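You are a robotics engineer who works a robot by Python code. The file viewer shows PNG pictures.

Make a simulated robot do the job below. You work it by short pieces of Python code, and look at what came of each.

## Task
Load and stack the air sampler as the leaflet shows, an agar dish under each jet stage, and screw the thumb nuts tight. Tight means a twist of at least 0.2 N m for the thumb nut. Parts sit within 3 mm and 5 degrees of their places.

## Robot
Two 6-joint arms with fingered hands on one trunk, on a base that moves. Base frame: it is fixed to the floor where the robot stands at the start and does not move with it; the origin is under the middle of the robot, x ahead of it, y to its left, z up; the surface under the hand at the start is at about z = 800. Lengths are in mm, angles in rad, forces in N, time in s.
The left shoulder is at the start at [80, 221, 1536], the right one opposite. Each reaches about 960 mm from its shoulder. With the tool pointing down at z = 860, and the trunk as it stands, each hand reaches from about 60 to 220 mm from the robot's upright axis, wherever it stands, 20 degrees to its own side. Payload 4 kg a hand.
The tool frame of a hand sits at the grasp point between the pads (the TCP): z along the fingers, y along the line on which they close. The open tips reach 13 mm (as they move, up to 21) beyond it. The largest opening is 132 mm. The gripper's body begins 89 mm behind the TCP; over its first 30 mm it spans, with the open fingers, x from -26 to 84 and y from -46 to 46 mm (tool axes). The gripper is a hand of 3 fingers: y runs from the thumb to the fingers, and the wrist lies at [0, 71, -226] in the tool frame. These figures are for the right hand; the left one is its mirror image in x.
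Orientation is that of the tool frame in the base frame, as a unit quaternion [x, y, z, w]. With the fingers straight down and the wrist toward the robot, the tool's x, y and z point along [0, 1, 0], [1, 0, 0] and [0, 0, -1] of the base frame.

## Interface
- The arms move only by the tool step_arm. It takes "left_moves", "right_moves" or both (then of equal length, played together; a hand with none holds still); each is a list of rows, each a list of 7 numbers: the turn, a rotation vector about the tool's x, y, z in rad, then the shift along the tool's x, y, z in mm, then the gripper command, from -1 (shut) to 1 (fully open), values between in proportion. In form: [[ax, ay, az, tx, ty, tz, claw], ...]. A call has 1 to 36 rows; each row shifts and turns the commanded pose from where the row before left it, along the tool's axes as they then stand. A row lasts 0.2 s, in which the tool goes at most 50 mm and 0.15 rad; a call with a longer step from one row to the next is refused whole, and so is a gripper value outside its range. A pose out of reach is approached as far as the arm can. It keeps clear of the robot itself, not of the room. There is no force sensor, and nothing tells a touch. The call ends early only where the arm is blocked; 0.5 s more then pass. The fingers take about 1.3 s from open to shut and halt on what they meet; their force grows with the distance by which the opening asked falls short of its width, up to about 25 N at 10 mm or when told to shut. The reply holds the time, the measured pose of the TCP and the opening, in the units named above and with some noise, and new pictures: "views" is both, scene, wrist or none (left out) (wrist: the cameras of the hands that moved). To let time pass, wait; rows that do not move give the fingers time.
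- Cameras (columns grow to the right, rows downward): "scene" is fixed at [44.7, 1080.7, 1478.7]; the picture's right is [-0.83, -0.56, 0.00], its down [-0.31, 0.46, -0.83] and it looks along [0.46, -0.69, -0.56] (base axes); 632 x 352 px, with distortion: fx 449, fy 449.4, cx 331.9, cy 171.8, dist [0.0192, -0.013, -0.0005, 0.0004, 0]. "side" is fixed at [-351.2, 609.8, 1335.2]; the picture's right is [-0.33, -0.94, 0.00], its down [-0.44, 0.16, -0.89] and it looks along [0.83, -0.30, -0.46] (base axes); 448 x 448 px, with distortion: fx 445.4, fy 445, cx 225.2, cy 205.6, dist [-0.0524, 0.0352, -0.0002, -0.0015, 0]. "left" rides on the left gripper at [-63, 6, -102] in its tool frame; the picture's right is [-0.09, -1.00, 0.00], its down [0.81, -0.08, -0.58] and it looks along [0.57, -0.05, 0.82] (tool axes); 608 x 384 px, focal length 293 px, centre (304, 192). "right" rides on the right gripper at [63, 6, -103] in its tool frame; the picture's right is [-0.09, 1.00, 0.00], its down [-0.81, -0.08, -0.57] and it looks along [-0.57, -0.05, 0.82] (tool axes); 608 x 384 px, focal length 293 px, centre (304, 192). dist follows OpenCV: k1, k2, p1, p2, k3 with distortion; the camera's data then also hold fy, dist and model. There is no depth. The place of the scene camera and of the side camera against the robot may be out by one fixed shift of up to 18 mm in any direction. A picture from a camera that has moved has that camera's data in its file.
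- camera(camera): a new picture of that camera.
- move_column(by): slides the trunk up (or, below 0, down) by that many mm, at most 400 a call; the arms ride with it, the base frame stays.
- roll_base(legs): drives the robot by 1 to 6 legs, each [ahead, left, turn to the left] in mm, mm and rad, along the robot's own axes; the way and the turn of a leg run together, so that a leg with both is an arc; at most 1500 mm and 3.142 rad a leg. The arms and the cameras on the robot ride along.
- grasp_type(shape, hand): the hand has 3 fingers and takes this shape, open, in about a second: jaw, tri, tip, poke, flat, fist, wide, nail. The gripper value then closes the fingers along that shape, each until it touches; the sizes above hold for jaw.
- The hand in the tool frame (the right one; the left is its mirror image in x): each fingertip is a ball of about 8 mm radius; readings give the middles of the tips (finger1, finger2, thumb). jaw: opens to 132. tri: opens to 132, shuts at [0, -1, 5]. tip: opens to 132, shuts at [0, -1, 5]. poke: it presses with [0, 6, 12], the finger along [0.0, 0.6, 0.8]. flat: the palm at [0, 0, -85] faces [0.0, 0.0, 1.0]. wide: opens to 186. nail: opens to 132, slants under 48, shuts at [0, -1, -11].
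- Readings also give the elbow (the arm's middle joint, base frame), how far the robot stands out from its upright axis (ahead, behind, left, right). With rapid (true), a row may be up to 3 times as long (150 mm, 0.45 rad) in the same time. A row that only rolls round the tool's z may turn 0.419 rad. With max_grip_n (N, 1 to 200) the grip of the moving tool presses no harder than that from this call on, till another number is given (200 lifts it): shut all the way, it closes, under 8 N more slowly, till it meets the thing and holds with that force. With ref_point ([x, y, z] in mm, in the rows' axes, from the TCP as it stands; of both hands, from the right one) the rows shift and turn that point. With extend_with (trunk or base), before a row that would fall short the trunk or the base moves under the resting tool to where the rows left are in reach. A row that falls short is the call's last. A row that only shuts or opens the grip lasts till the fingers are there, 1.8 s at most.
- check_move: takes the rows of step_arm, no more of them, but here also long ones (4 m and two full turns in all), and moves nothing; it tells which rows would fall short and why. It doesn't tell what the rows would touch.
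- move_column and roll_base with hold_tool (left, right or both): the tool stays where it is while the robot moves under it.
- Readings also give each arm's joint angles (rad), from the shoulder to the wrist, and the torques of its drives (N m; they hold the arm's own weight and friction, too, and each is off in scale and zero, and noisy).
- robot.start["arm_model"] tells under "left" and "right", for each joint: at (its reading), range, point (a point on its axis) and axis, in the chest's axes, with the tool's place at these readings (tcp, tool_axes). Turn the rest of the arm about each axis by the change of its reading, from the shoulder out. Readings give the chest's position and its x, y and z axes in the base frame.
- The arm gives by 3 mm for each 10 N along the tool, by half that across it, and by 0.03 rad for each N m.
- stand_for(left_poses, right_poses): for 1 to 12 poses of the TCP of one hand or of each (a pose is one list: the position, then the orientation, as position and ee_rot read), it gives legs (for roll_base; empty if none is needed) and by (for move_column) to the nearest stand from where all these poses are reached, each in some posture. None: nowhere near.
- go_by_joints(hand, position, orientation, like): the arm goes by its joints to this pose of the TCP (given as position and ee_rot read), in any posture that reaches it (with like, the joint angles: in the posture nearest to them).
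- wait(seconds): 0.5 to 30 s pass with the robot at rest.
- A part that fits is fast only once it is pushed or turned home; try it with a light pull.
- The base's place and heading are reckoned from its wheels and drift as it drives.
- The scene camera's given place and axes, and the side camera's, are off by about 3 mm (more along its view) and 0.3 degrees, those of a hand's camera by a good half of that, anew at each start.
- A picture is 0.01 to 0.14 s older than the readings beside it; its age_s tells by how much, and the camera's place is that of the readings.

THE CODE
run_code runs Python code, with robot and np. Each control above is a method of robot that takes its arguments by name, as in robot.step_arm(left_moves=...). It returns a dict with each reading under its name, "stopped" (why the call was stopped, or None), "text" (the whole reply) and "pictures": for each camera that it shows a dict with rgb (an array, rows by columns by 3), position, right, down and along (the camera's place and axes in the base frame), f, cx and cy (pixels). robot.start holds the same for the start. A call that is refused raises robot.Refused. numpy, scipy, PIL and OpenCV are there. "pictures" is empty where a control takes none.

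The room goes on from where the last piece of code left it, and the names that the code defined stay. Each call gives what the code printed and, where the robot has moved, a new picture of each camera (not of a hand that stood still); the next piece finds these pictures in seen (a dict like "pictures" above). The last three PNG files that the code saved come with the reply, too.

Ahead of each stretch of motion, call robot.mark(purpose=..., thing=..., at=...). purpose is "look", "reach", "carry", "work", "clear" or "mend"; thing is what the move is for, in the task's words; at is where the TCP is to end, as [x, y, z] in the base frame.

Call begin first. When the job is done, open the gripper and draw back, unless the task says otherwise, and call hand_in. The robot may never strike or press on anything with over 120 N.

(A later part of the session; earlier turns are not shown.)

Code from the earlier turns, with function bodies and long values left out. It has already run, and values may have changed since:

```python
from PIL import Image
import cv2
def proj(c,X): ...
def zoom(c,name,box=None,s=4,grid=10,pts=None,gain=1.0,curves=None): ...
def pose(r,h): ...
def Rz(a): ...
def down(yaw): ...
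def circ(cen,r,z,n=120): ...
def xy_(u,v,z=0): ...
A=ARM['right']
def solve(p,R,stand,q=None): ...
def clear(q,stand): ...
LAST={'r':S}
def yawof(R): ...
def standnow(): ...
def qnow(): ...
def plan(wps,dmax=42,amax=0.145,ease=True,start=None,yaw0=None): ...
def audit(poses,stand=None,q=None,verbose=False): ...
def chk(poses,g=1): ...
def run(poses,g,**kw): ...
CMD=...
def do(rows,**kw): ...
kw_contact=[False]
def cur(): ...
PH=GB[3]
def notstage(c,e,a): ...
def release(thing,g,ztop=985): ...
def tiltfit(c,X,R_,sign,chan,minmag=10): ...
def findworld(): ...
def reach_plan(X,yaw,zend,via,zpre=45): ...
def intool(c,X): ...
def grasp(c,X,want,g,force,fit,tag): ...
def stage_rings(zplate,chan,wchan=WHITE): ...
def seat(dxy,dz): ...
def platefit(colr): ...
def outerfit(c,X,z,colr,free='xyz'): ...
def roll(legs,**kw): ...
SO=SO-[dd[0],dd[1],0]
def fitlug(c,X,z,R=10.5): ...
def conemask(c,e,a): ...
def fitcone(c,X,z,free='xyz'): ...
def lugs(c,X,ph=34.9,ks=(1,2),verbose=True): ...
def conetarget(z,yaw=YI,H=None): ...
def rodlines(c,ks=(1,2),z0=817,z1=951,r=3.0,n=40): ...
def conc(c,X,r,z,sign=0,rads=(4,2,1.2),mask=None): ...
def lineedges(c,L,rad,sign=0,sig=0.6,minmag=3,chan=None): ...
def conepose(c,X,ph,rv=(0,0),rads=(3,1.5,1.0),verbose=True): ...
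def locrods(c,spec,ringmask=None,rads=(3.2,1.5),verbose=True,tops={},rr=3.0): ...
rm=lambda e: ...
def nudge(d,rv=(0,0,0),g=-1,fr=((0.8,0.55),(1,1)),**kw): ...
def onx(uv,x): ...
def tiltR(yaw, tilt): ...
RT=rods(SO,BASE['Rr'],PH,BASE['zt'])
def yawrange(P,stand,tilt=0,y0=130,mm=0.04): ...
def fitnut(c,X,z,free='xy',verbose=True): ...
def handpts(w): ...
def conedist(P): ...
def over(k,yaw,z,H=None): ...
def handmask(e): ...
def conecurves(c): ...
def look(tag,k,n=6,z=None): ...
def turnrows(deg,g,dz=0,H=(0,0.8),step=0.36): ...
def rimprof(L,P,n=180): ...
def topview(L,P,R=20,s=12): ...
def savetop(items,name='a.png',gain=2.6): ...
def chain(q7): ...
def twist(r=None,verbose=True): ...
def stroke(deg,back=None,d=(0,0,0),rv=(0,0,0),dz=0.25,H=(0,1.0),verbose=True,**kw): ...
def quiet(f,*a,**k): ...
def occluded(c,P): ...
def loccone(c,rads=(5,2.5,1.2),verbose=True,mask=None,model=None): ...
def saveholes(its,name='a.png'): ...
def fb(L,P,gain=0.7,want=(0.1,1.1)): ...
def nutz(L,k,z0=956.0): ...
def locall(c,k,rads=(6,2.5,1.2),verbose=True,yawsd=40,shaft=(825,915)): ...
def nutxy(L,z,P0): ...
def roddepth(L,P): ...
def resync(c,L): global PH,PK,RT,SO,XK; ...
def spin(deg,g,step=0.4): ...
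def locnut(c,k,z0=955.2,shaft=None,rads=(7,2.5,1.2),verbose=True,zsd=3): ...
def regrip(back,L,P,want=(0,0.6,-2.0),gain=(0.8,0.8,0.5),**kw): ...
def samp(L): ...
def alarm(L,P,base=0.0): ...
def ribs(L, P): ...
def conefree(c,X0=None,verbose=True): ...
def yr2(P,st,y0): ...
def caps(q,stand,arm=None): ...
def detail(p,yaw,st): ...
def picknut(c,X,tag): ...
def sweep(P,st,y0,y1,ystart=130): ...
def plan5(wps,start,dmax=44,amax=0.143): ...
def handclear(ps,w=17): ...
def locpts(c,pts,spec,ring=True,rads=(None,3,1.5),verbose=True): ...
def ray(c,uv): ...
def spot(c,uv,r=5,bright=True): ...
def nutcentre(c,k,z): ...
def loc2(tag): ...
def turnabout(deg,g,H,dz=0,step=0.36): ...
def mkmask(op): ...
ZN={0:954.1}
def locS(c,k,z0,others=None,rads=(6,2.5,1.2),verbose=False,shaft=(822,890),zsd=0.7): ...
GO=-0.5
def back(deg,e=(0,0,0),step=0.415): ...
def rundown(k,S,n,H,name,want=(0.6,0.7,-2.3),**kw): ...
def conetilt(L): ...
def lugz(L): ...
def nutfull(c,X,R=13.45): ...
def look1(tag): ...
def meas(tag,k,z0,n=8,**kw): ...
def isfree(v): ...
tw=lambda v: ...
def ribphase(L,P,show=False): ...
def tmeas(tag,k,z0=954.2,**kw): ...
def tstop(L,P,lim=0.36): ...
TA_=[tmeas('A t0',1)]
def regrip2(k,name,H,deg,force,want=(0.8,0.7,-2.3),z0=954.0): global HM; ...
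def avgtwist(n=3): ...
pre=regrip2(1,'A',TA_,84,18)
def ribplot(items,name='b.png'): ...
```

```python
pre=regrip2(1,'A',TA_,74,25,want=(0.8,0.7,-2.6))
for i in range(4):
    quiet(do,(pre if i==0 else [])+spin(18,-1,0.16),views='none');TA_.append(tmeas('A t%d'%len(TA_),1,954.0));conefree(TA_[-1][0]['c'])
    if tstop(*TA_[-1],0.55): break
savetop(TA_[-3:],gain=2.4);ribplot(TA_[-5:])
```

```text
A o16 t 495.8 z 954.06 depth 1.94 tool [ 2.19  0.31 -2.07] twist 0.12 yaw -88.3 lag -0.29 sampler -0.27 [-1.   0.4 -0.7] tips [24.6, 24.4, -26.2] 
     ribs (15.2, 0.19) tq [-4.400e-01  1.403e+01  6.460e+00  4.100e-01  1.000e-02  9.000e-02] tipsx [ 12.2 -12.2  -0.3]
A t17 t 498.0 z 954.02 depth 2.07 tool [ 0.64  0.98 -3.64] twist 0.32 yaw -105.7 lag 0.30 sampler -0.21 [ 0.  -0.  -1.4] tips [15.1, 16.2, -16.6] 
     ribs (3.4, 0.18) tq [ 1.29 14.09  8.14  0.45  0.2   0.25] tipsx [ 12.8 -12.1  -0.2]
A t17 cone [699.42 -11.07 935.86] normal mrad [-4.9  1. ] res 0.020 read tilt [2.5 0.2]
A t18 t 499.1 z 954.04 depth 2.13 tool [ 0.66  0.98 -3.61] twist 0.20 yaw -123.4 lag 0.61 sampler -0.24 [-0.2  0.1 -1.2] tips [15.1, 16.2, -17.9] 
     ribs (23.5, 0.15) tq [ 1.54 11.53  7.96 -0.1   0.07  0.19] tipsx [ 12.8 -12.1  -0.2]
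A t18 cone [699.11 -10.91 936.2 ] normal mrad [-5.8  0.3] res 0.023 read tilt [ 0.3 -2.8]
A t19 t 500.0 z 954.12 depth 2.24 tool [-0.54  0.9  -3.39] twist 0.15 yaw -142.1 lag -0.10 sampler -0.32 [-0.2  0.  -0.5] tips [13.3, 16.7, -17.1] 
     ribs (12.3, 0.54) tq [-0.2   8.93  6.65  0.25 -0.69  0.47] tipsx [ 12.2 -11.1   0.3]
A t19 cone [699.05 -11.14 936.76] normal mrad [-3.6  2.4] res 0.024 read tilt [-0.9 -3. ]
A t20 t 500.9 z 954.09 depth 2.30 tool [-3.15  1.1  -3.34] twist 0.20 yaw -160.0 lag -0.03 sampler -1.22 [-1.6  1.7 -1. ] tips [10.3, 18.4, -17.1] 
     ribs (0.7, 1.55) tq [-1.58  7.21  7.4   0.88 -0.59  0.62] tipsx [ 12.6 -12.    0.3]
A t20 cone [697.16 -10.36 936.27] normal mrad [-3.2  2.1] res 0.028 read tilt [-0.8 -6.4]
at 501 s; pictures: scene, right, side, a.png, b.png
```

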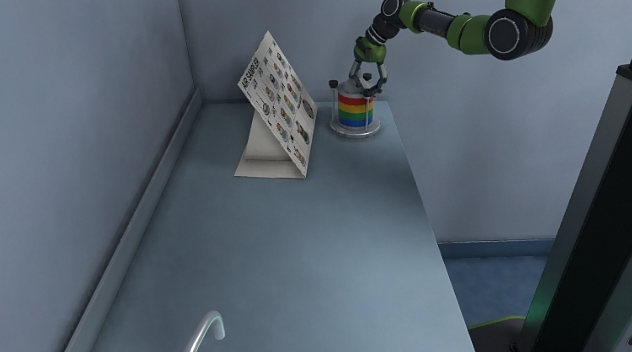

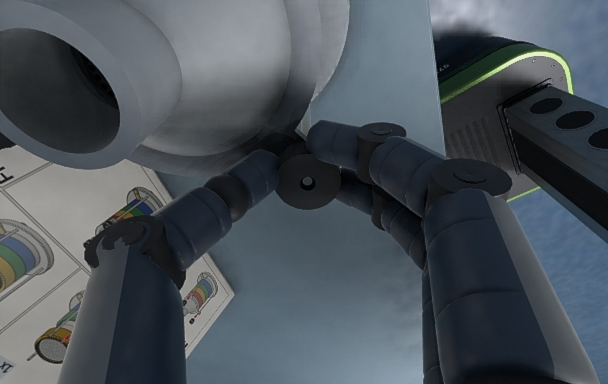

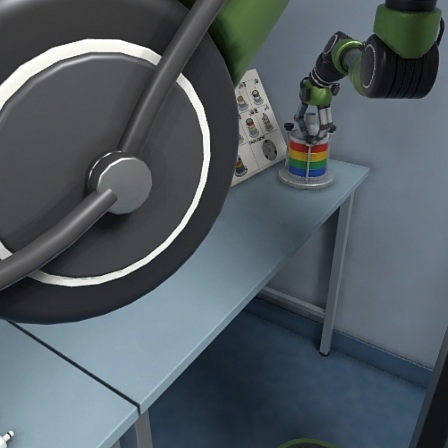

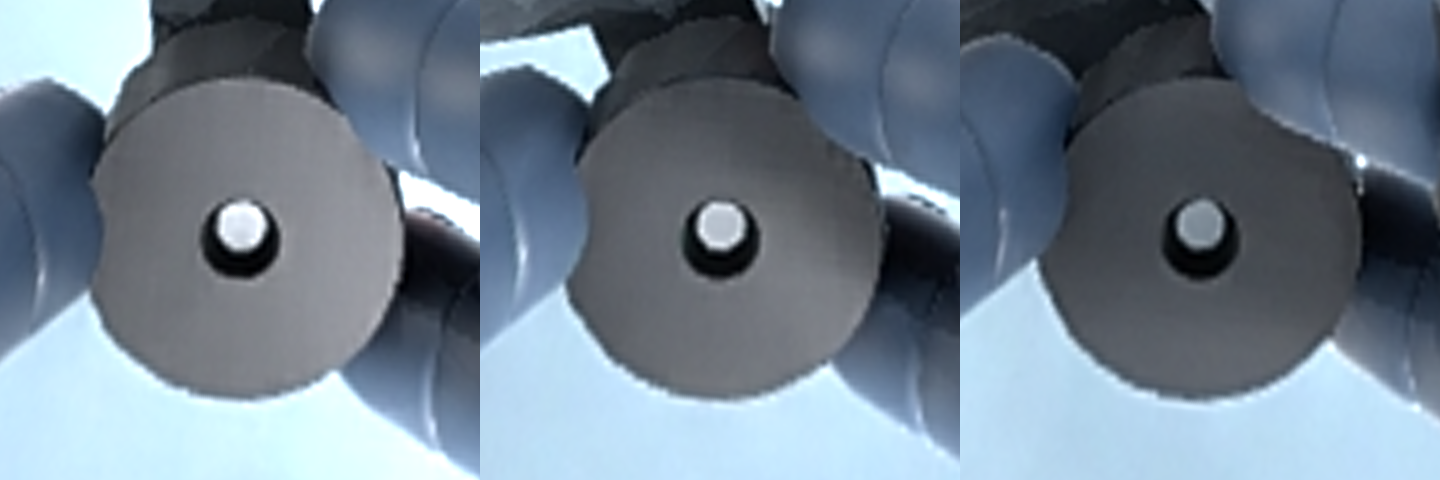

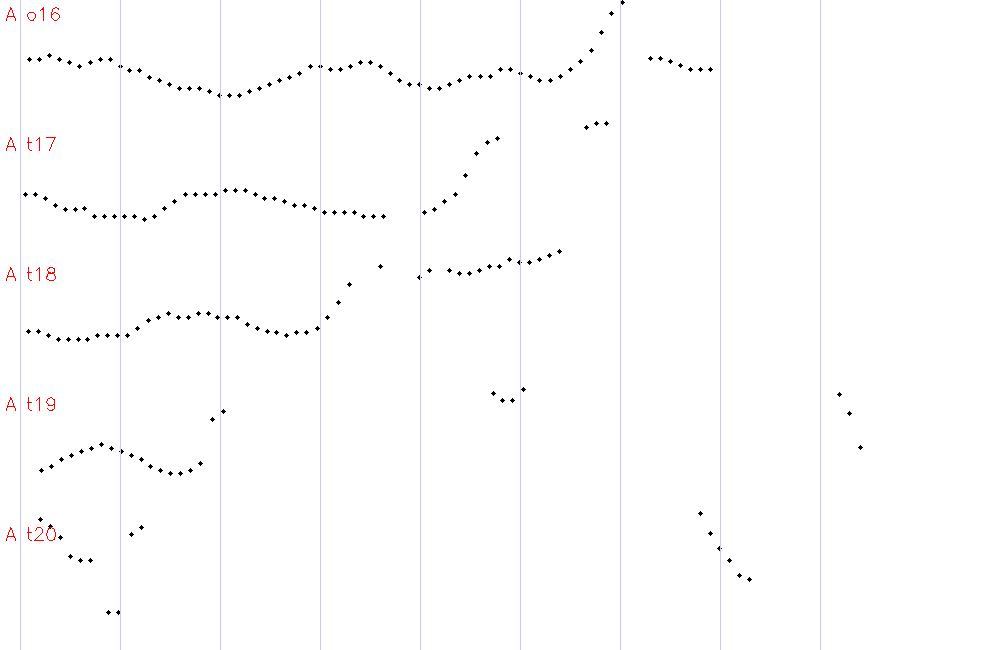

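```python
p,R=cur()
robot.mark(purpose='clear',thing='thumb nut',at=[float(p[0]),float(p[1]),990.0])
quiet(do,[[0,0,0,0,0,0,GO],[0,0,0,0,0,0,GO]],views='none');HM=mkmask(True)
L,P=tmeas('A released',1,954.0,verbose=True)
resync(L['c'],L)
ZN[1]=954.0
CMD['p']=L['c']['tp'].copy();p,R=cur();print(yawof(R),R[:,2],L['tR'][:,2])
T=np.array([RT[2][0],RT[2][1],972.])-down(-120)@[0.8,0.7,0]
ps=plan([(p[0],p[1],985,-160),(*xy_(225,72,1000),-150),(*xy_(160,64,1000),-133),(*T[:2],984,-122),(*T,-120)],dmax=36,yaw0=-160)
audit(ps);handclear(ps,26);chk(ps,GO)
zoom(L,'a.png',(0,0,420,260),2.8,20,gain=1.6,curves=conecurves(L))
```

```text
A released t 503.0 z 954.17 depth 2.36 tool [ 0.08  0.   -3.21] twist 0.04 yaw -160.2 lag -0.19 sampler -1.05 [-0.4  2.  -0.6] tips [24.6, 24.7, -25.5] 
     ribs (1.5, 0.39) tq [-0.43 10.51  7.35  0.31  0.51  0.03] tipsx [ 11.7 -12.4   0. ]
SO [697.8  -10.52   0.  ] PH 30.53 RT [[757.1, 24.4, 951.2], [637.9, 23.3, 951.2], [698.4, -79.3, 951.2]]
-160.01302808538034 [-5.17187847e-04  9.91035308e-04 -9.99999375e-01] [-0.003757   -0.00531025 -0.99997884]
n 8 margin 0.44 leaflet 181 wall 63 ikerr 0.000 q_end [ 1.4   0.36  1.18  0.69 -1.56  1.53]
[(17, 60, 0, 91), (23, 76, 17, 90), (20, 92, 32, 78), (18, 97, 46, 59), (20, 97, 66, 40), (14, 87, 78, 28), (12, 68, 89, 11), (10, 61, 83, 0)]
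every row is in reach
at 503 s; pictures: scene, right, side, a.png
```

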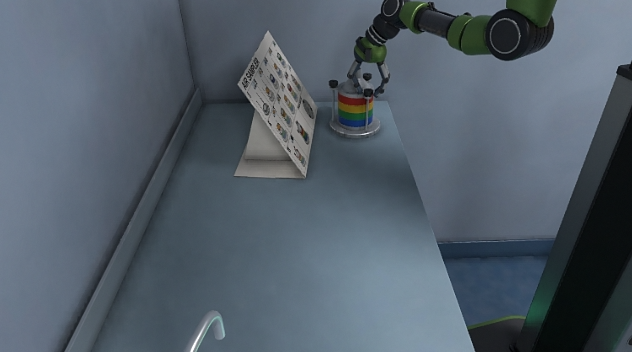

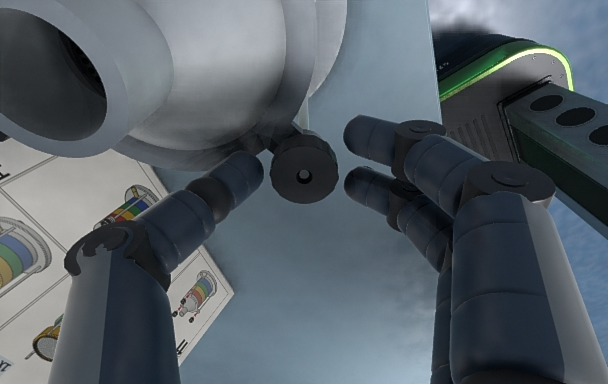

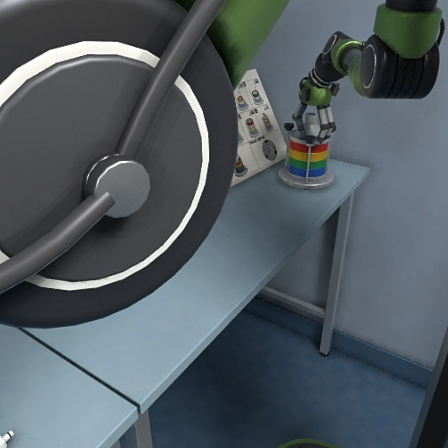

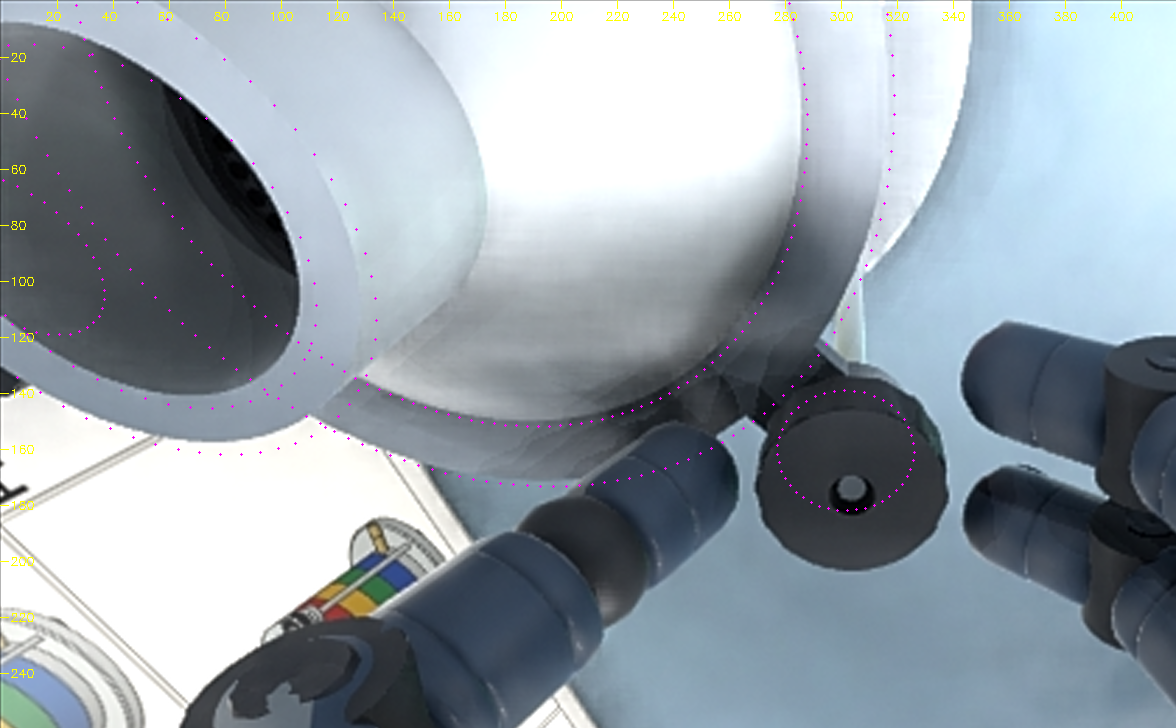

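```python
kw_contact[0]=False
robot.mark(purpose='reach',thing='thumb nut',at=[float(T[0]),float(T[1]),952.0])
quiet(run,ps,GO,views='none');kw_contact[0]=True
L,P=tmeas('C over',2,954.4,verbose=True);lugz(L);TC_=[(L,P)]
zoom(L,'a.png',(0,30,420,340),2.8,20,gain=1.4,curves=[proj(L,circ(RT[k],13.35,954.1)) for k in range(3)])
```

```text
corr [ 0.13  0.03  0.77 -0.85  1.27 -0.65] nut z 954.33 tool [ 0.72 -0.19 16.91] n [52, 45, 50, 33, 73, 36, 33] med [0.06, 0.03, 0.08, 0.07, 0.04, 0.04, 0.07]
C over t 505.1 z 954.33 depth 2.35 tool [ 0.72 -0.19 16.91] twist -0.01 yaw -120.4 lag -0.33 sampler 0.04 [-0.1 -0.  -0.8] tips [24.6, 24.7, -25.5] 
     ribs (21.4, 0.18) tq [1.200e-01 1.646e+01 6.700e+00 5.100e-01 1.000e-02 0.000e+00] tipsx [ 11.7 -12.4   0. ]
   cone [698.27 -10.06 937.11] normal [-0.5  0.7] lugs [937.11 937.05 937.16]
at 505 s; pictures: scene, right, side, a.png
```

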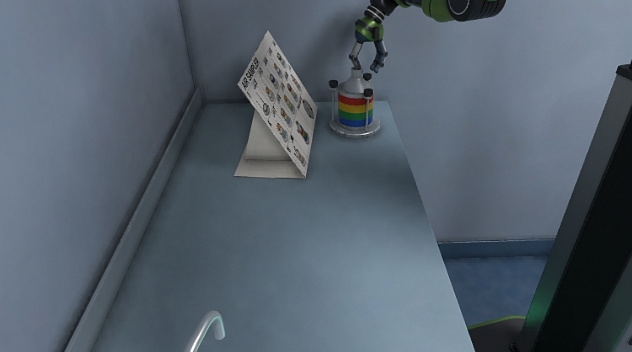

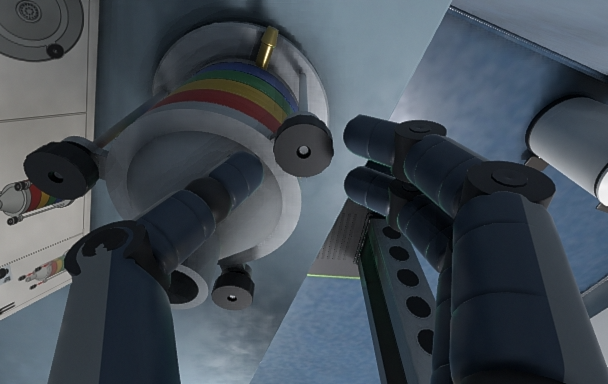

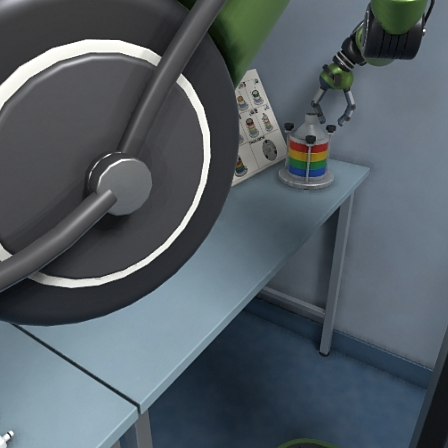

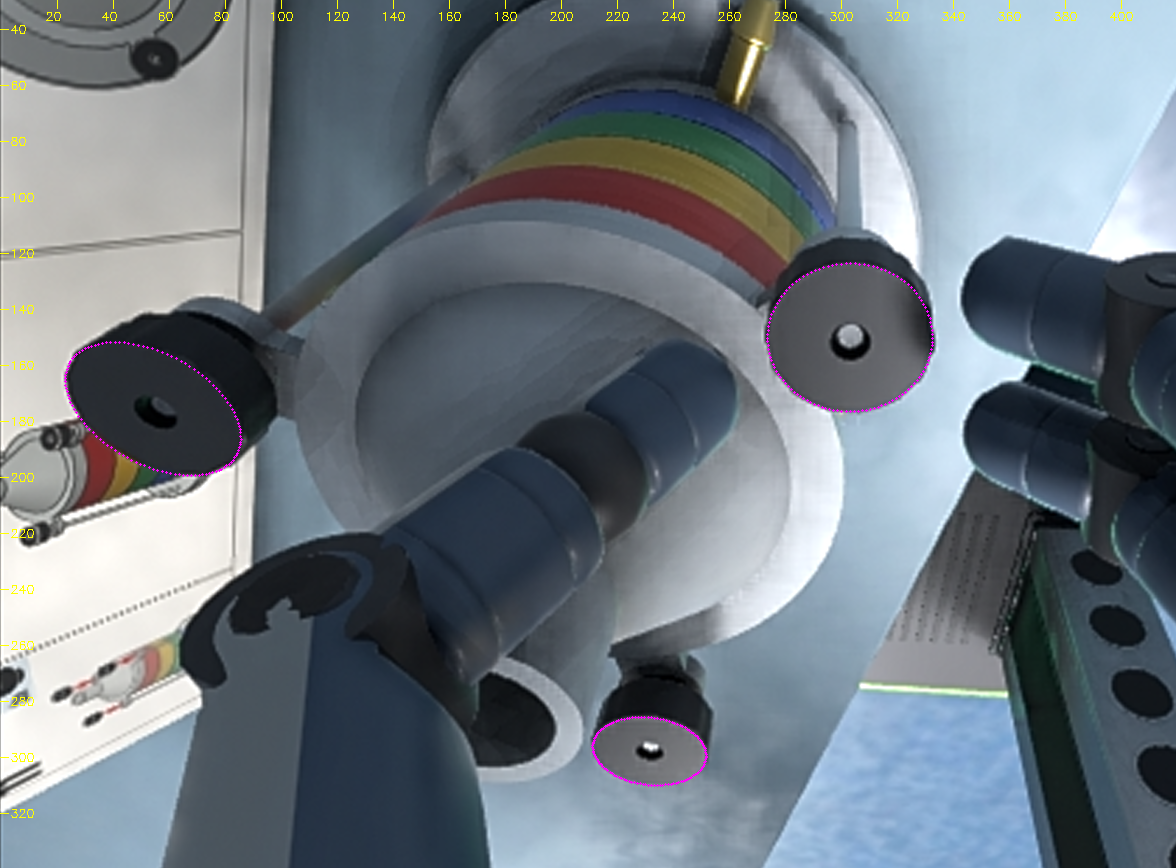

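```python
WT=np.array([1.5,0.6,-2.4])
e=intool(L,P)-WT
quiet(do,[[0,0,0,float(e[0]),float(e[1]),float(e[2]*.6),GO],[0,0,0,0,0,float(e[2]*.4),GO]],views='none')
L,P=tmeas('C o1',2,954.3);TC_.append((L,P));HM=mkmask(False)
robot.mark(purpose='work',thing='thumb nut',at=[float(v) for v in L['tp']])
e=intool(L,P)-WT;pre=([[0,0,0,*map(float,e),GO]] if np.hypot(e[0],e[1])>0.9 else [])+[[0,0,0,0,0,0,-1]]*2
def tstop(L,P,lim=0.55):
    r=LAST['r'];t=np.array(r['right_fingertips'])
    return twist(r,False)>lim or abs(samp(L))>0.8 or t[1,1]-t[0,1]>3.0 or intool(L,P)[0]<-0.3 or intool(L,P)[0]>3.2 or r['stopped']
for i in range(4):
    quiet(do,(pre if i==0 else [])+spin(18,-1,0.16),views='none');TC_.append(tmeas('C t%d'%len(TC_),2,954.2))
    if tstop(*TC_[-1]): break
savetop(TC_[-3:],gain=2.4);ribplot(TC_[-5:])
```

```text
C o1 t 506.0 z 954.52 depth 2.66 tool [ 1.71  0.34 -2.03] twist -0.05 yaw -120.4 lag -0.32 sampler 0.12 [ 0.3 -1.4 -0.7] tips [24.6, 24.7, -25.5] 
     ribs (19.2, 0.05) tq [-0.46 18.48  6.25  0.57 -0.04 -0.03] tipsx [ 11.7 -12.4   0. ]
C t2 t 508.0 z 954.53 depth 2.61 tool [ 1.32  1.12 -2.88] twist 0.14 yaw -138.0 lag 0.12 sampler 0.05 [-0.1 -1.4 -1.2] tips [15.7, 16.5, -17.4] 
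     ribs (18.4, 0.15) tq [ 0.14 17.48  7.81  0.66  0.12  0.17] tipsx [ 12.3 -11.8   0.3]
C t3 t 508.9 z 954.36 depth 2.38 tool [ 1.4   1.06 -2.71] twist 0.12 yaw -155.9 lag 0.16 sampler -0.21 [-0.6 -1.7 -0.9] tips [15.7, 16.5, -17.4] 
     ribs (17.7, 0.15) tq [ 0.43 15.54  9.55  0.31  0.17  0.15] tipsx [ 12.3 -11.8   0.3]
C t4 t 509.9 z 954.45 depth 2.57 tool [ 1.61  1.04 -2.8 ] twist 0.22 yaw -174.3 lag -0.16 sampler -0.14 [-0.1 -1.  -0.8] tips [15.7, 16.5, -17.4] 
     ribs (16.3, 0.18) tq [ 0.06 14.88  8.27  0.45 -0.07  0.38] tipsx [ 12.3 -11.8   0.3]
C t5 t 510.9 z 954.20 depth 2.60 tool [ 1.55  0.97 -2.6 ] twist 0.23 yaw 167.9 lag 0.02 sampler -0.10 [-0.9 -1.5 -0.6] tips [15.7, 16.5, -17.4] 
     ribs (17.2, 0.15) tq [-1.11 13.49  8.87  0.61  0.28  0.44] tipsx [ 12.3 -11.8   0.3]
at 511 s; pictures: scene, right, side, a.png, b.png
```

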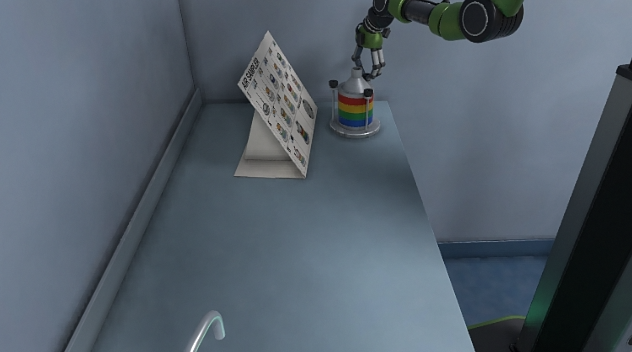

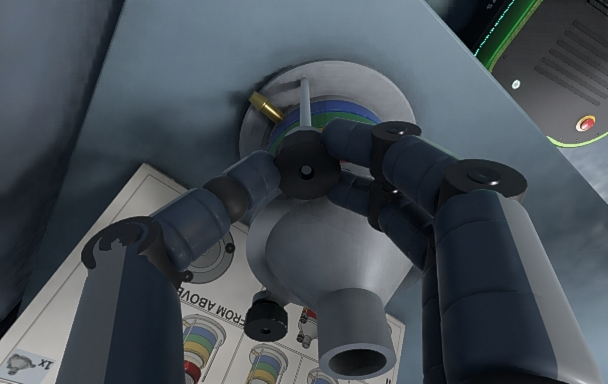

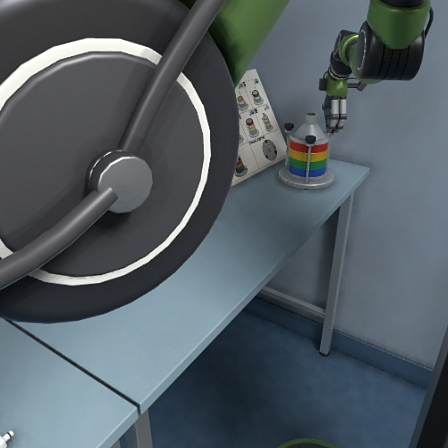

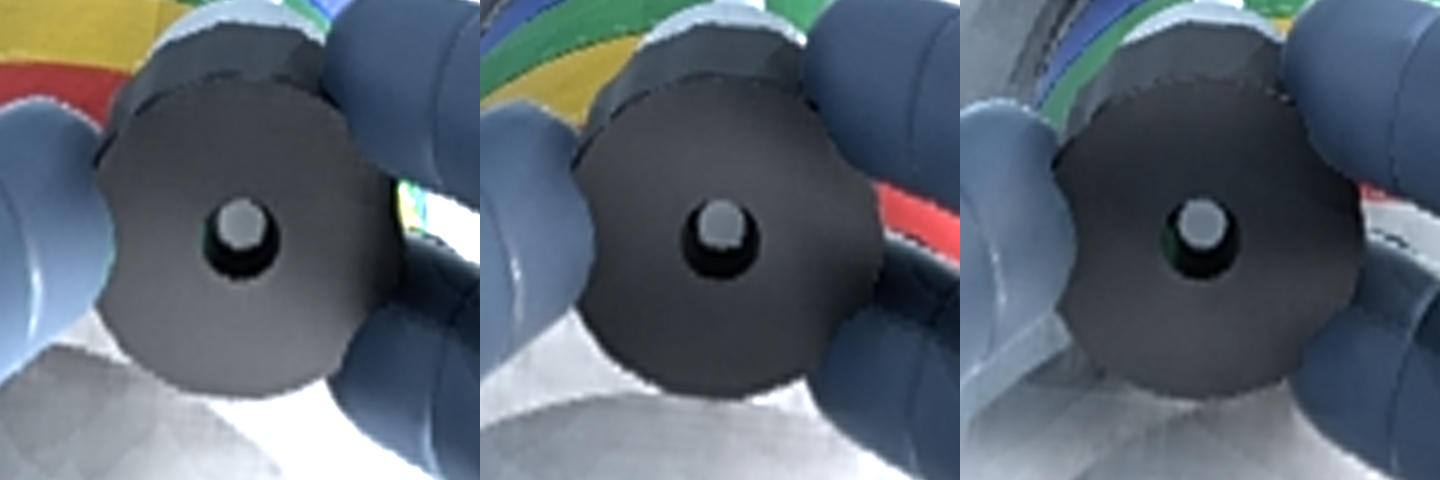

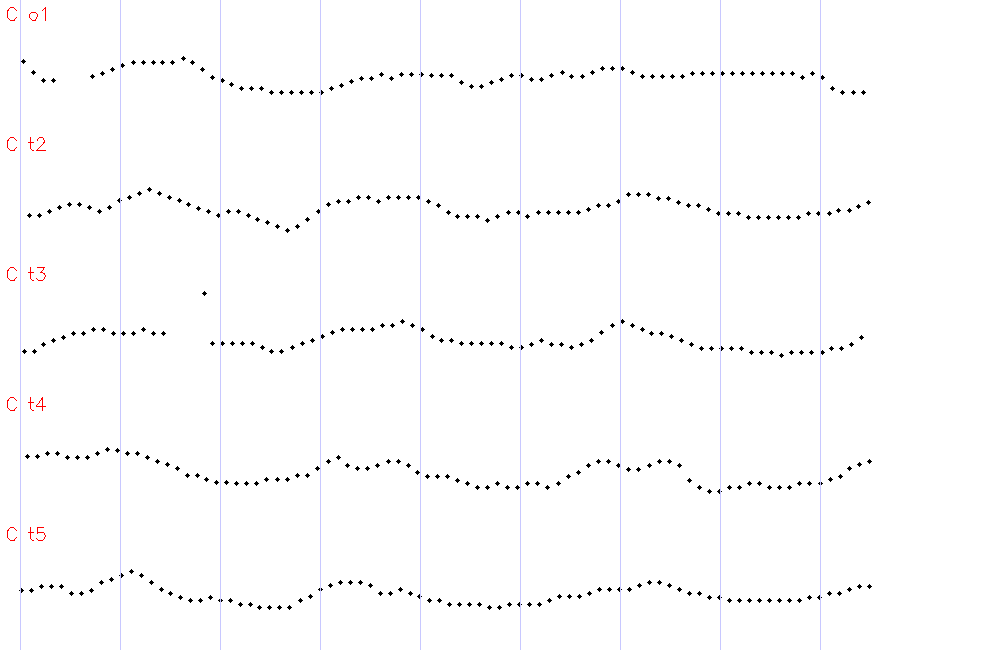

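```python
robot.mark(purpose='work',thing='thumb nut',at=[float(RT[2][0]),float(RT[2][1]),952.0])
pre=regrip2(2,'C',TC_,72,25,want=(1.5,0.6,-2.4),z0=954.2)
pre=pre+[[0,0,0,0,0,0,-1]]
print(pre)
for i in range(4):
    quiet(do,(pre if i==0 else [])+spin(18,-1,0.16),views='none');TC_.append(tmeas('C t%d'%len(TC_),2,954.2))
    if tstop(*TC_[-1]): print('STOP');break
```

```text
C o6 t 513.5 z 954.25 depth 2.74 tool [ 3.05  0.18 -2.  ] twist 0.09 yaw -119.9 lag 0.21 sampler 0.09 [-0.2 -0.7 -0.4] tips [24.0, 24.0, -25.0] 
     ribs (11.9, 0.16) tq [-0.51 16.93  7.06  0.46  0.09  0.06] tipsx [ 11.8 -12.1  -0.5]
[[0, 0, 0, 1.554408650878055, -0.4203320030543507, 0.3957071560281711, -0.5], [0, 0, 0, 0, 0, 0, -1], [0, 0, 0, 0, 0, 0, -1]]
C t7 t 515.3 z 954.35 depth 2.46 tool [ 0.55  1.   -3.16] twist 0.18 yaw -137.8 lag 0.32 sampler -0.32 [-0.6 -0.6 -1. ] tips [14.5, 15.5, -16.9] 
     ribs (6.0, 0.13) tq [ 0.8  15.28  7.78  0.4  -0.26  0.34] tipsx [ 12.4 -12.3  -0.1]
C t8 t 516.2 z 954.42 depth 2.42 tool [ 0.38  1.03 -3.06] twist 0.34 yaw -155.6 lag 0.53 sampler -0.43 [-0.8 -1.4 -0.7] tips [14.5, 15.3, -16.9] 
     ribs (2.8, 0.17) tq [-7.500e-01  1.552e+01  8.860e+00  8.300e-01  1.000e-02  5.100e-01] tipsx [ 12.4 -12.9  -0.1]
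C t9 t 517.2 z 954.18 depth 2.36 tool [ 0.41  1.02 -3.03] twist 0.33 yaw -173.7 lag 0.38 sampler -0.49 [-0.6 -1.4 -0.8] tips [14.5, 15.3, -16.9] 
     ribs (25.0, 0.18) tq [-1.87 13.87  6.76  0.7  -0.1   0.56] tipsx [ 12.4 -12.9  -0.1]
C t10 t 518.1 z 954.32 depth 2.23 tool [ 0.81  1.   -3.13] twist 0.39 yaw 168.3 lag 0.35 sampler -0.44 [-1.9 -1.   0. ] tips [14.5, 15.3, -16.9] 
     ribs (22.0, 0.17) tq [-1.38 13.54  8.49  0.83  0.24  0.65] tipsx [ 12.4 -12.9  -0.1]
at 518 s; pictures: scene, side
```

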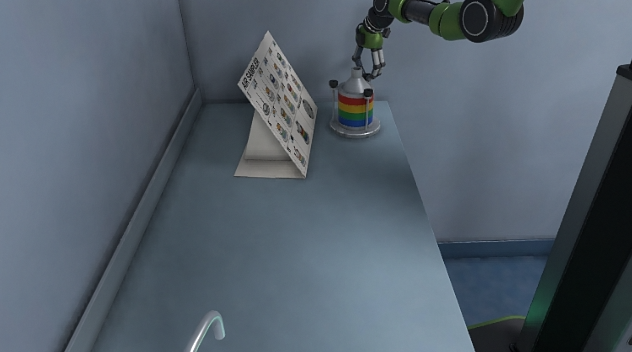

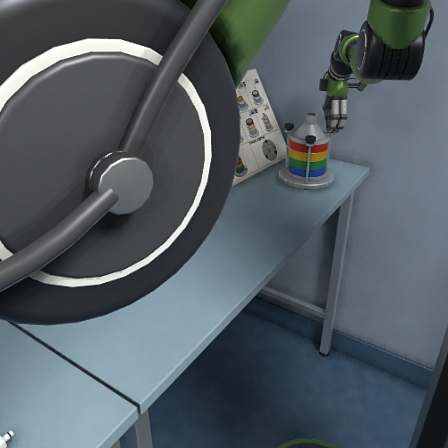

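```python
def avgq(n=4):
    T=[np.array(LAST['r']['right_joint torques'])];t=[twist(LAST['r'],False)]
    for i in range(n):
        c=robot.camera(camera='right')
        if 'right_joint torques' in c: T.append(np.array(c['right_joint torques']));t.append(twist(c,False))
    print(len(T),np.mean(T,0).round(2),np.round(t,2),'mean %.2f'%np.mean(t));return np.mean(t)
a1=avgq(8)
```

```text
1 [-1.38 13.54  0.93  8.49  0.83  0.24  0.65] [0.39] mean 0.39
at 518 s; pictures: none, as the robot has not moved
```

```python
a1=avgtwist(3)
L,P=tmeas('C hold',2,954.2)
quiet(do,[[0,0,0,0,0,0,GO]]*2,views='none');HM=mkmask(True)
a0=avgtwist(3)
Lo,Po=tmeas('C open',2,954.2)
print('net %.2f'%(a1-a0))
```

```text
twists [0.39 0.4  0.19 0.29] mean 0.32
C hold t 519.6 z 954.27 depth 2.18 tool [ 0.86  1.   -3.12] twist 0.29 yaw 168.1 lag 0.19 sampler -0.26 [-1.6 -1.1 -0.3] tips [14.5, 15.3, -16.9] 
     ribs (22.7, 0.16) tq [-2.08 13.49  7.64  1.02  0.18  0.65] tipsx [ 12.4 -12.9  -0.1]
twists [ 0.01  0.07 -0.01  0.07] mean 0.03
C open t 522.6 z 954.20 depth 2.32 tool [ 2.26  0.51 -1.51] twist 0.07 yaw 167.7 lag -0.25 sampler -0.29 [-1.7 -0.6 -0.1] tips [24.8, 23.9, -26.1] 
     ribs (20.9, 0.17) tq [-0.02 13.89  7.74  0.17  0.53  0.12] tipsx [ 12.6 -11.7   0.6]
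net 0.28
at 523 s; pictures: scene, right, side
```

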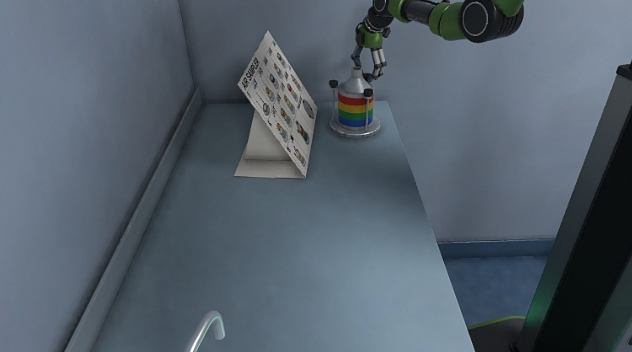

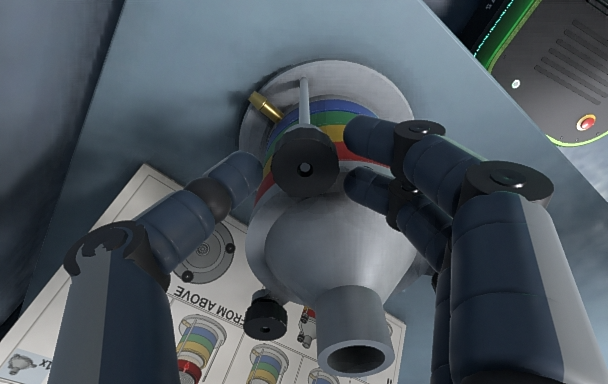

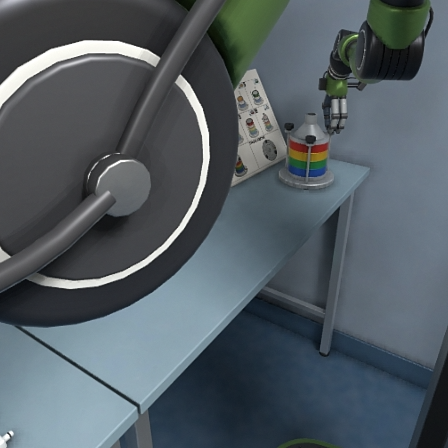

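```python
robot.mark(purpose='work',thing='thumb nut',at=[float(RT[2][0]),float(RT[2][1]),952.0])
want=np.array((1.5,0.6,-2.4));deg=72
e=Rz(np.radians(deg))@(intool(Lo,Po)-[0,0,want[2]])-[want[0],want[1],0]
print(e)
quiet(do,back(deg,e*0.8)[1:],views='none')
L,P=tmeas('C o%d'%len(TC_),2,954.2);TC_.append((L,P));HM=mkmask(False)
e=intool(L,P)-want;pre=([[0,0,0,*map(float,e),GO]] if np.hypot(e[0],e[1])>0.9 else [])+[[0,0,0,0,0,0,-1]]*2
print(pre)
for i in range(4):
    quiet(do,(pre if i==0 else [])+spin(18,-1,0.16),views='none');TC_.append(tmeas('C t%d'%len(TC_),2,954.2))
    if tstop(*TC_[-1]): print('STOP');break
```

```text
[-1.28786643  1.70744662  0.89098284]
C o11 t 524.0 z 954.27 depth 2.49 tool [ 1.97 -0.52 -2.86] twist -0.02 yaw -120.1 lag 0.04 sampler -0.25 [-0.3 -1.6  0.4] tips [24.8, 23.9, -26.1] 
     ribs (15.2, 0.1) tq [ 4.500e-01  1.818e+01  6.690e+00  5.800e-01 -7.000e-02  1.000e-02] tipsx [ 12.6 -11.7   0.6]
[[0, 0, 0, 0.4716072347943705, -1.1195594680558947, -0.46452143753384245, -0.5], [0, 0, 0, 0, 0, 0, -1], [0, 0, 0, 0, 0, 0, -1]]
C t12 t 526.8 z 954.09 depth 2.18 tool [ 1.44  0.66 -2.64] twist 0.30 yaw -137.8 lag 0.25 sampler -0.30 [-0.7 -1.  -0.5] tips [15.1, 15.6, -17.7] 
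     ribs (24.7, 0.16) tq [-0.96 16.42  7.69  1.09 -0.36  0.56] tipsx [ 12.1 -11.9   0.3]
C t13 t 527.7 z 954.38 depth 2.09 tool [ 2.16  0.84 -2.78] twist 0.37 yaw -155.5 lag 0.56 sampler -1.01 [-2.  -0.8 -0.8] tips [15.1, 16.6, -17.7] 
     ribs (21.6, 0.16) tq [-1.   15.76  8.02  0.87  0.15  0.5 ] tipsx [ 12.1 -12.3   0.3]
STOP
at 528 s; pictures: scene, right, side
```

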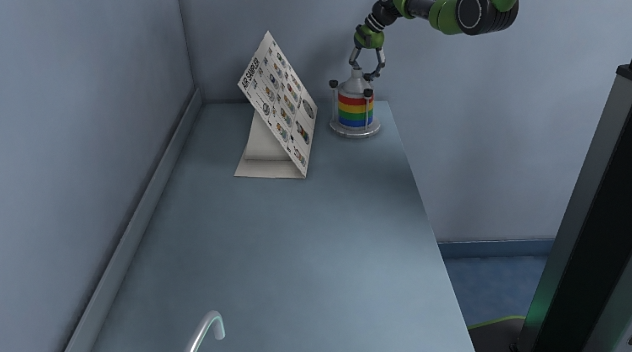

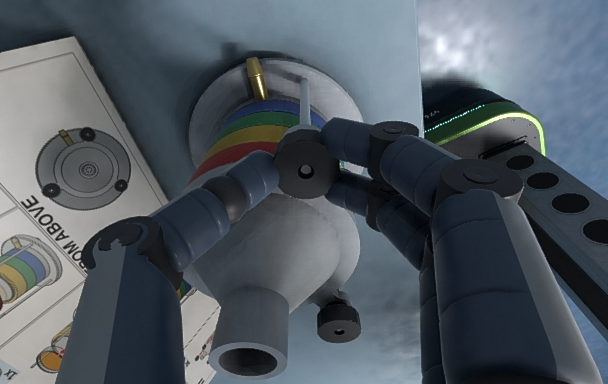

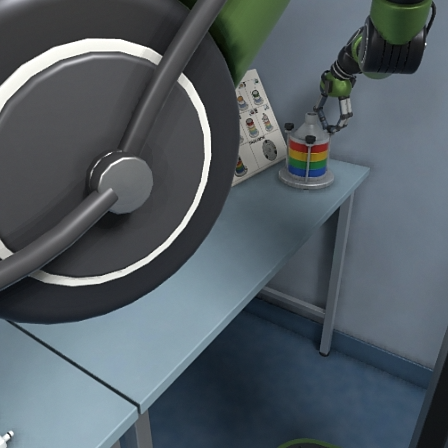

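```python
for i in range(2):
    quiet(do,spin(17,-1,0.16),views='none');TC_.append(tmeas('C t%d'%len(TC_),2,954.2))
    L,P=TC_[-1];t=np.array(LAST['r']['right_fingertips'])
    if abs(samp(L))>2.0 or t[1,1]-t[0,1]>3.0 or not(-0.3<intool(L,P)[0]<3.4): print('STOP');break
```

```text
C t14 t 528.7 z 953.98 depth 2.37 tool [ 0.38  0.83 -2.17] twist 0.06 yaw -172.9 lag 0.15 sampler -1.24 [-2.8 -0.9 -0.6] tips [14.3, 15.8, -17.7] 
     ribs (12.9, 0.18) tq [-1.78 14.63  9.03  1.28 -0.13  0.51] tipsx [ 11.7 -12.3   0.3]
C t15 t 529.6 z 954.49 depth 6.94 tool [-0.47 -3.86 -1.62] twist 0.22 yaw 170.1 lag 0.20 sampler 0.74 [ 0.6 -0.7 -1.1] tips [11.4, 18.2, -17.0] 
     ribs (16.1, 0.1) tq [-3.75 14.58  7.71  1.77  0.39  0.85] tipsx [ 11.7 -12.6   0. ]
STOP
at 530 s; pictures: scene, right, side
```

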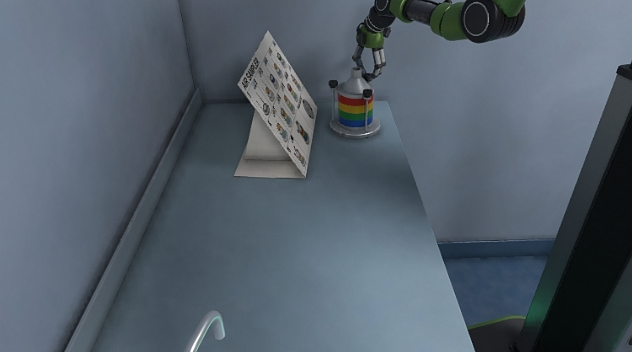

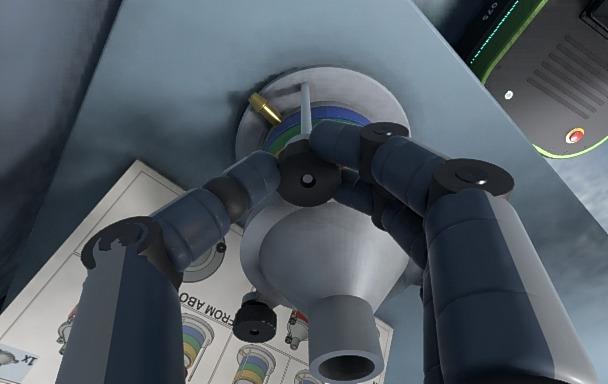

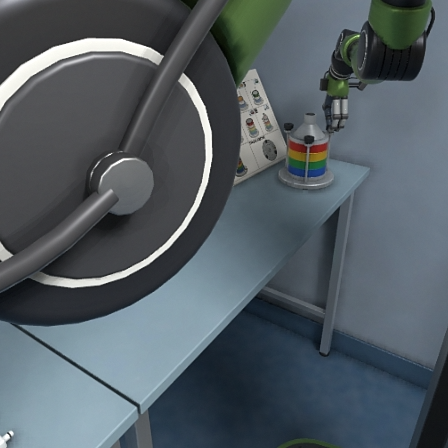

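```python
robot.mark(purpose='clear',thing='thumb nut',at=[float(RT[2][0]),float(RT[2][1]),952.0])
quiet(do,[[0,0,0,0,0,0,GO]]*2,views='none');HM=mkmask(True)
Lo,Po=tmeas('C open2',2,954.2)
h=lugz(Lo)
print(cur()[0],Lo['c']['tp'],Lo['tp'])
```

```text
C open2 t 531.8 z 954.49 depth 2.76 tool [ 2.08  0.71 -1.95] twist -0.16 yaw 169.8 lag -0.09 sampler -1.41 [-3.5 -0.6 -1. ] tips [25.4, 24.6, -25.7] 
     ribs (25.4, 0.16) tq [ 0.25 14.92  7.08  0.3   0.6  -0.03] tipsx [ 12.2 -11.9   0.1]
   cone [698.07 -10.07 937.15] normal [-1.4  0.7] lugs [937.21 937.04 937.2 ]
[697.05915592 -77.34467524 951.9771234 ] [695.93440451 -78.02044225 951.48908797] [699.4607958  -77.40200979 952.53384911]
at 532 s; pictures: scene, right, side
```

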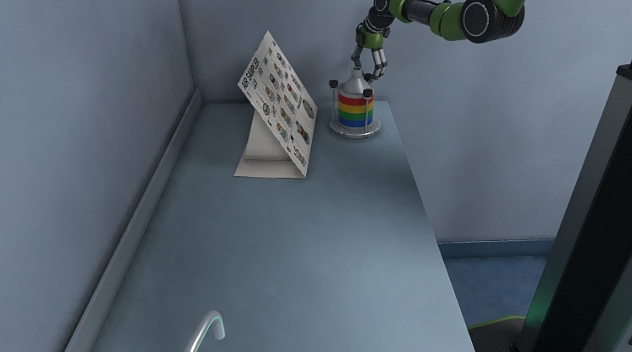

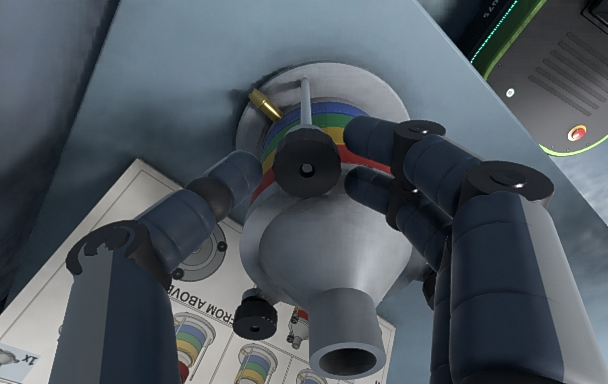

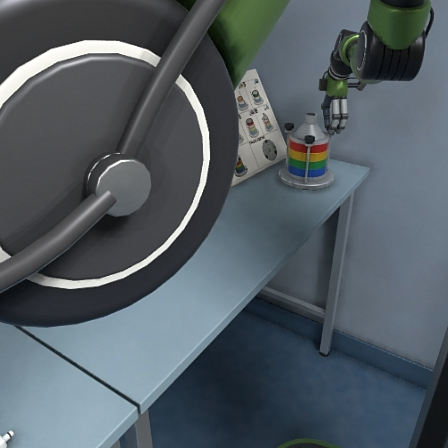

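```python
resync(Lo['c'],Lo);CMD['p']=Lo['c']['tp'].copy()
st=standnow();print(st,qnow().round(2))
P0=np.r_[RT[0][:2],952.0]
q=qnow()
for y in np.arange(-190,30,10):
    q,e=solve(P0,down(y),st,q);print(y,q.round(2),round(e,3),A.margin(q).min().round(2),np.round(clear(q,st)))
handclear([(P0,down(y)) for y in np.arange(-130,30,10)],26)
print(yawrange(P0,st))
```

```text
SO [695.92 -11.12   0.  ] PH 29.12 RT [[756.0, 22.4, 951.2], [636.9, 24.2, 951.2], [694.9, -79.9, 951.2]]
(9.0, 213.8, np.float64(0.8502165312206743), 1581.8) [ 1.3   0.18  1.39  0.22 -0.89  2.79]
-190 [ 1.04  0.24  1.29  0.01 -0.84  3.12] 0.0 -0.12 [ 91. 132.]
-180 [ 1.07  0.25  1.29  0.18 -0.86  2.85] 0.0 0.15 [ 88. 124.]
-170 [ 1.09  0.26  1.27  0.33 -0.91  2.6 ] 0.0 0.4 [ 86. 117.]
-160 [ 1.12  0.28  1.25  0.46 -0.98  2.37] 0.0 0.63 [ 85. 113.]
-150 [ 1.14  0.3   1.21  0.56 -1.06  2.17] 0.0 0.73 [ 84. 110.]
-140 [ 1.15  0.33  1.17  0.63 -1.16  1.98] 0.0 0.72 [ 85. 108.]
-130 [ 1.16  0.37  1.12  0.67 -1.26  1.82] 0.0 0.7 [ 86. 109.]
-120 [ 1.17  0.41  1.05  0.7  -1.36  1.66] 0.0 0.65 [ 88. 112.]
-110 [ 1.17  0.45  0.99  0.7  -1.45  1.51] 0.0 0.56 [ 91. 106.]
-100 [ 1.17  0.5   0.91  0.69 -1.54  1.36] 0.0 0.47 [95. 96.]
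-90 [ 1.17  0.55  0.83  0.65 -1.62  1.2 ] 0.0 0.39 [99. 88.]
-80 [ 1.16  0.6   0.73  0.61 -1.68  1.05] 0.0 0.32 [102.  82.]
-70 [ 1.15  0.66  0.63  0.54 -1.73  0.89] 0.0 0.28 [98. 77.]
-60 [ 1.13  0.72  0.52  0.47 -1.76  0.73] 0.0 0.25 [97. 75.]
-50 [ 1.12  0.8   0.36  0.38 -1.75  0.56] 0.0 0.26 [97. 75.]
-40 [ 1.1   1.01 -0.06  0.28 -1.59  0.36] 0.012 -0.09 [102.  83.]
-30 [ 1.08  0.86  0.27  0.19 -1.79  0.27] 0.057 0.21 [96. 86.]
-20 [ 1.06  1.05 -0.15  0.08 -1.6   0.11] 0.031 -0.18 [103. 100.]
-10 [ 1.04  0.9   0.18 -0.01 -1.78 -0.01] 0.071 0.15 [ 91. 101.]
0 [ 1.02  0.71  0.57 -0.12 -1.97 -0.17] 0.03 0.04 [ 96. 117.]
10 [ 1.    0.85  0.27 -0.21 -1.79 -0.3 ] 0.055 0.21 [ 83. 119.]
20 [ 0.98  0.8   0.37 -0.31 -1.8  -0.45] 0.01 0.21 [ 80. 129.]
[(-6, 0, 62, 54), (-6, 0, 69, 56), (-3, 0, 77, 54), (-1, 0, 83, 52), (1, 0, 89, 52), (2, 0, 91, 56), (2, 0, 87, 62), (4, 0, 79, 69), (5, 0, 72, 77), (5, 0, 65, 83), (4, 0, 59, 89), (3, 0, 56, 91), (3, 0, 55, 87), (1, 0, 56, 79), (-2, 0, 55, 72), (-3, 0, 57, 65)]
[(-180, -50), (25, 160)]
at 532 s; pictures: none, as the robot has not moved
```

```python
p,R=cur();print(p,yawof(R))
a0=np.degrees(np.arctan2(*(p[:2]-SO[:2])[::-1]));a1=np.degrees(PH)
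YB=-56
tgt=np.r_[RT[0][:2],0]-down(YB)@np.array([1.5,0.6,0])
def orb(f,z,R_=72): 
    a=np.radians(a0+(a1-a0)*f);return (SO[0]+R_*np.cos(a),SO[1]+R_*np.sin(a),z,-190+(YB+190)*f)
wps=[(p[0],p[1]-0.5,972,-190),orb(0.12,982),orb(0.3,984,74),orb(0.5,984,74),orb(0.7,984,74),orb(0.88,982),(tgt[0],tgt[1],972,YB)]
ps=plan(wps,dmax=20,yaw0=-190)
for p_,R_ in ps: print(p_.round(1),round(yawof(R_),1))
audit(ps);handclear(ps,26);chk(ps,GO)
```

```text
[695.93440451 -78.02044225 951.48908797] 169.905118827468
[695.9 -78.2 961. ] 169.9
[699.2 -79.3 976.9] 173.0
[708.1 -80.5 980.8] -179.1
[716.8 -80.7 982.4] -171.1
[725.6 -78.3 983.3] -163.2
[734.  -74.2 983.9] -155.2
[741.4 -69.7 984. ] -147.3
[748.3 -63.8 984. ] -139.4
[754.6 -56.7 984. ] -131.4
[759.5 -49.1 984. ] -123.5
[763.5 -41.1 984. ] -115.5
[767.  -32.4 984. ] -107.6
[769.2 -23.5 984. ] -99.7
[769.3 -14.6 983.9] -91.7
[768.2  -5.5 983.4] -83.8
[766.5   3.4 982.5] -75.8
[763.8  11.4 980.6] -67.9
[758.   18.6 975.3] -60.0
[754.5  22.  972. ] -56.0
n 19 margin 0.13 leaflet 107 wall 43 ikerr 0.000 q_end [ 1.13  0.68  0.66  0.45 -1.88  0.72]
[(11, 86, 61, 0), (24, 88, 70, 1), (28, 84, 79, 5), (31, 79, 88, 9), (32, 73, 94, 12), (33, 66, 100, 12), (34, 59, 104, 13), (34, 52, 107, 16), (34, 44, 110, 22), (34, 36, 112, 28), (34, 29, 114, 34), (35, 22, 115, 41), (35, 17, 114, 47), (34, 14, 112, 53), (33, 13, 108, 59), (32, 12, 102, 65), (31, 5, 95, 70), (25, 0, 84, 73), (21, 0, 78, 74)]
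every row is in reach
at 532 s; pictures: scene, side
```

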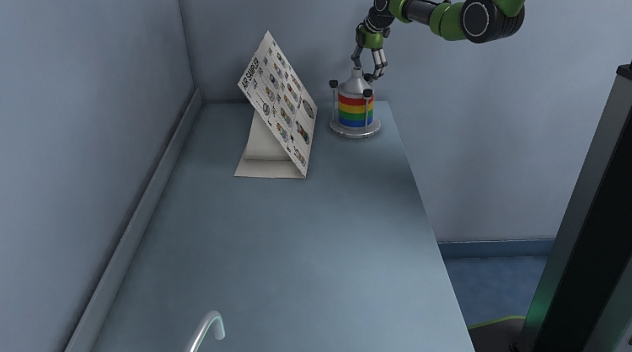

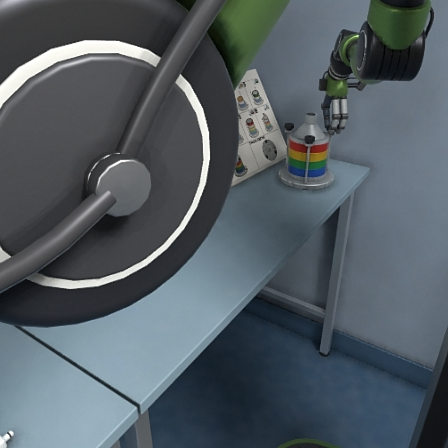

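```python
robot.mark(purpose='reach',thing='thumb nut',at=[float(tgt[0]),float(tgt[1]),952.0])
print(kw_contact)
quiet(run,ps,GO,views='none');print(LAST['r']['stopped'],pose(LAST['r'],'right')[0],cur()[0])
HM=mkmask(True)
L,P=tmeas('B hover',0,954.2)
```

```text
[True]
None [756.1  20.7 972.2] [754.46702248  22.02716239 972.        ]
B hover t 536.1 z 954.35 depth 2.63 tool [ 2.62 -2.91 18.39] twist -0.08 yaw -55.9 lag 0.10 sampler -0.18 [ 0.6  2.  -0.3] tips [25.4, 24.6, -25.7] 
     ribs (10.9, 0.18) tq [-0.23 20.3   5.8   0.2  -0.48  0.04] tipsx [ 12.2 -11.9   0.1]
at 536 s; pictures: scene, right, side
```

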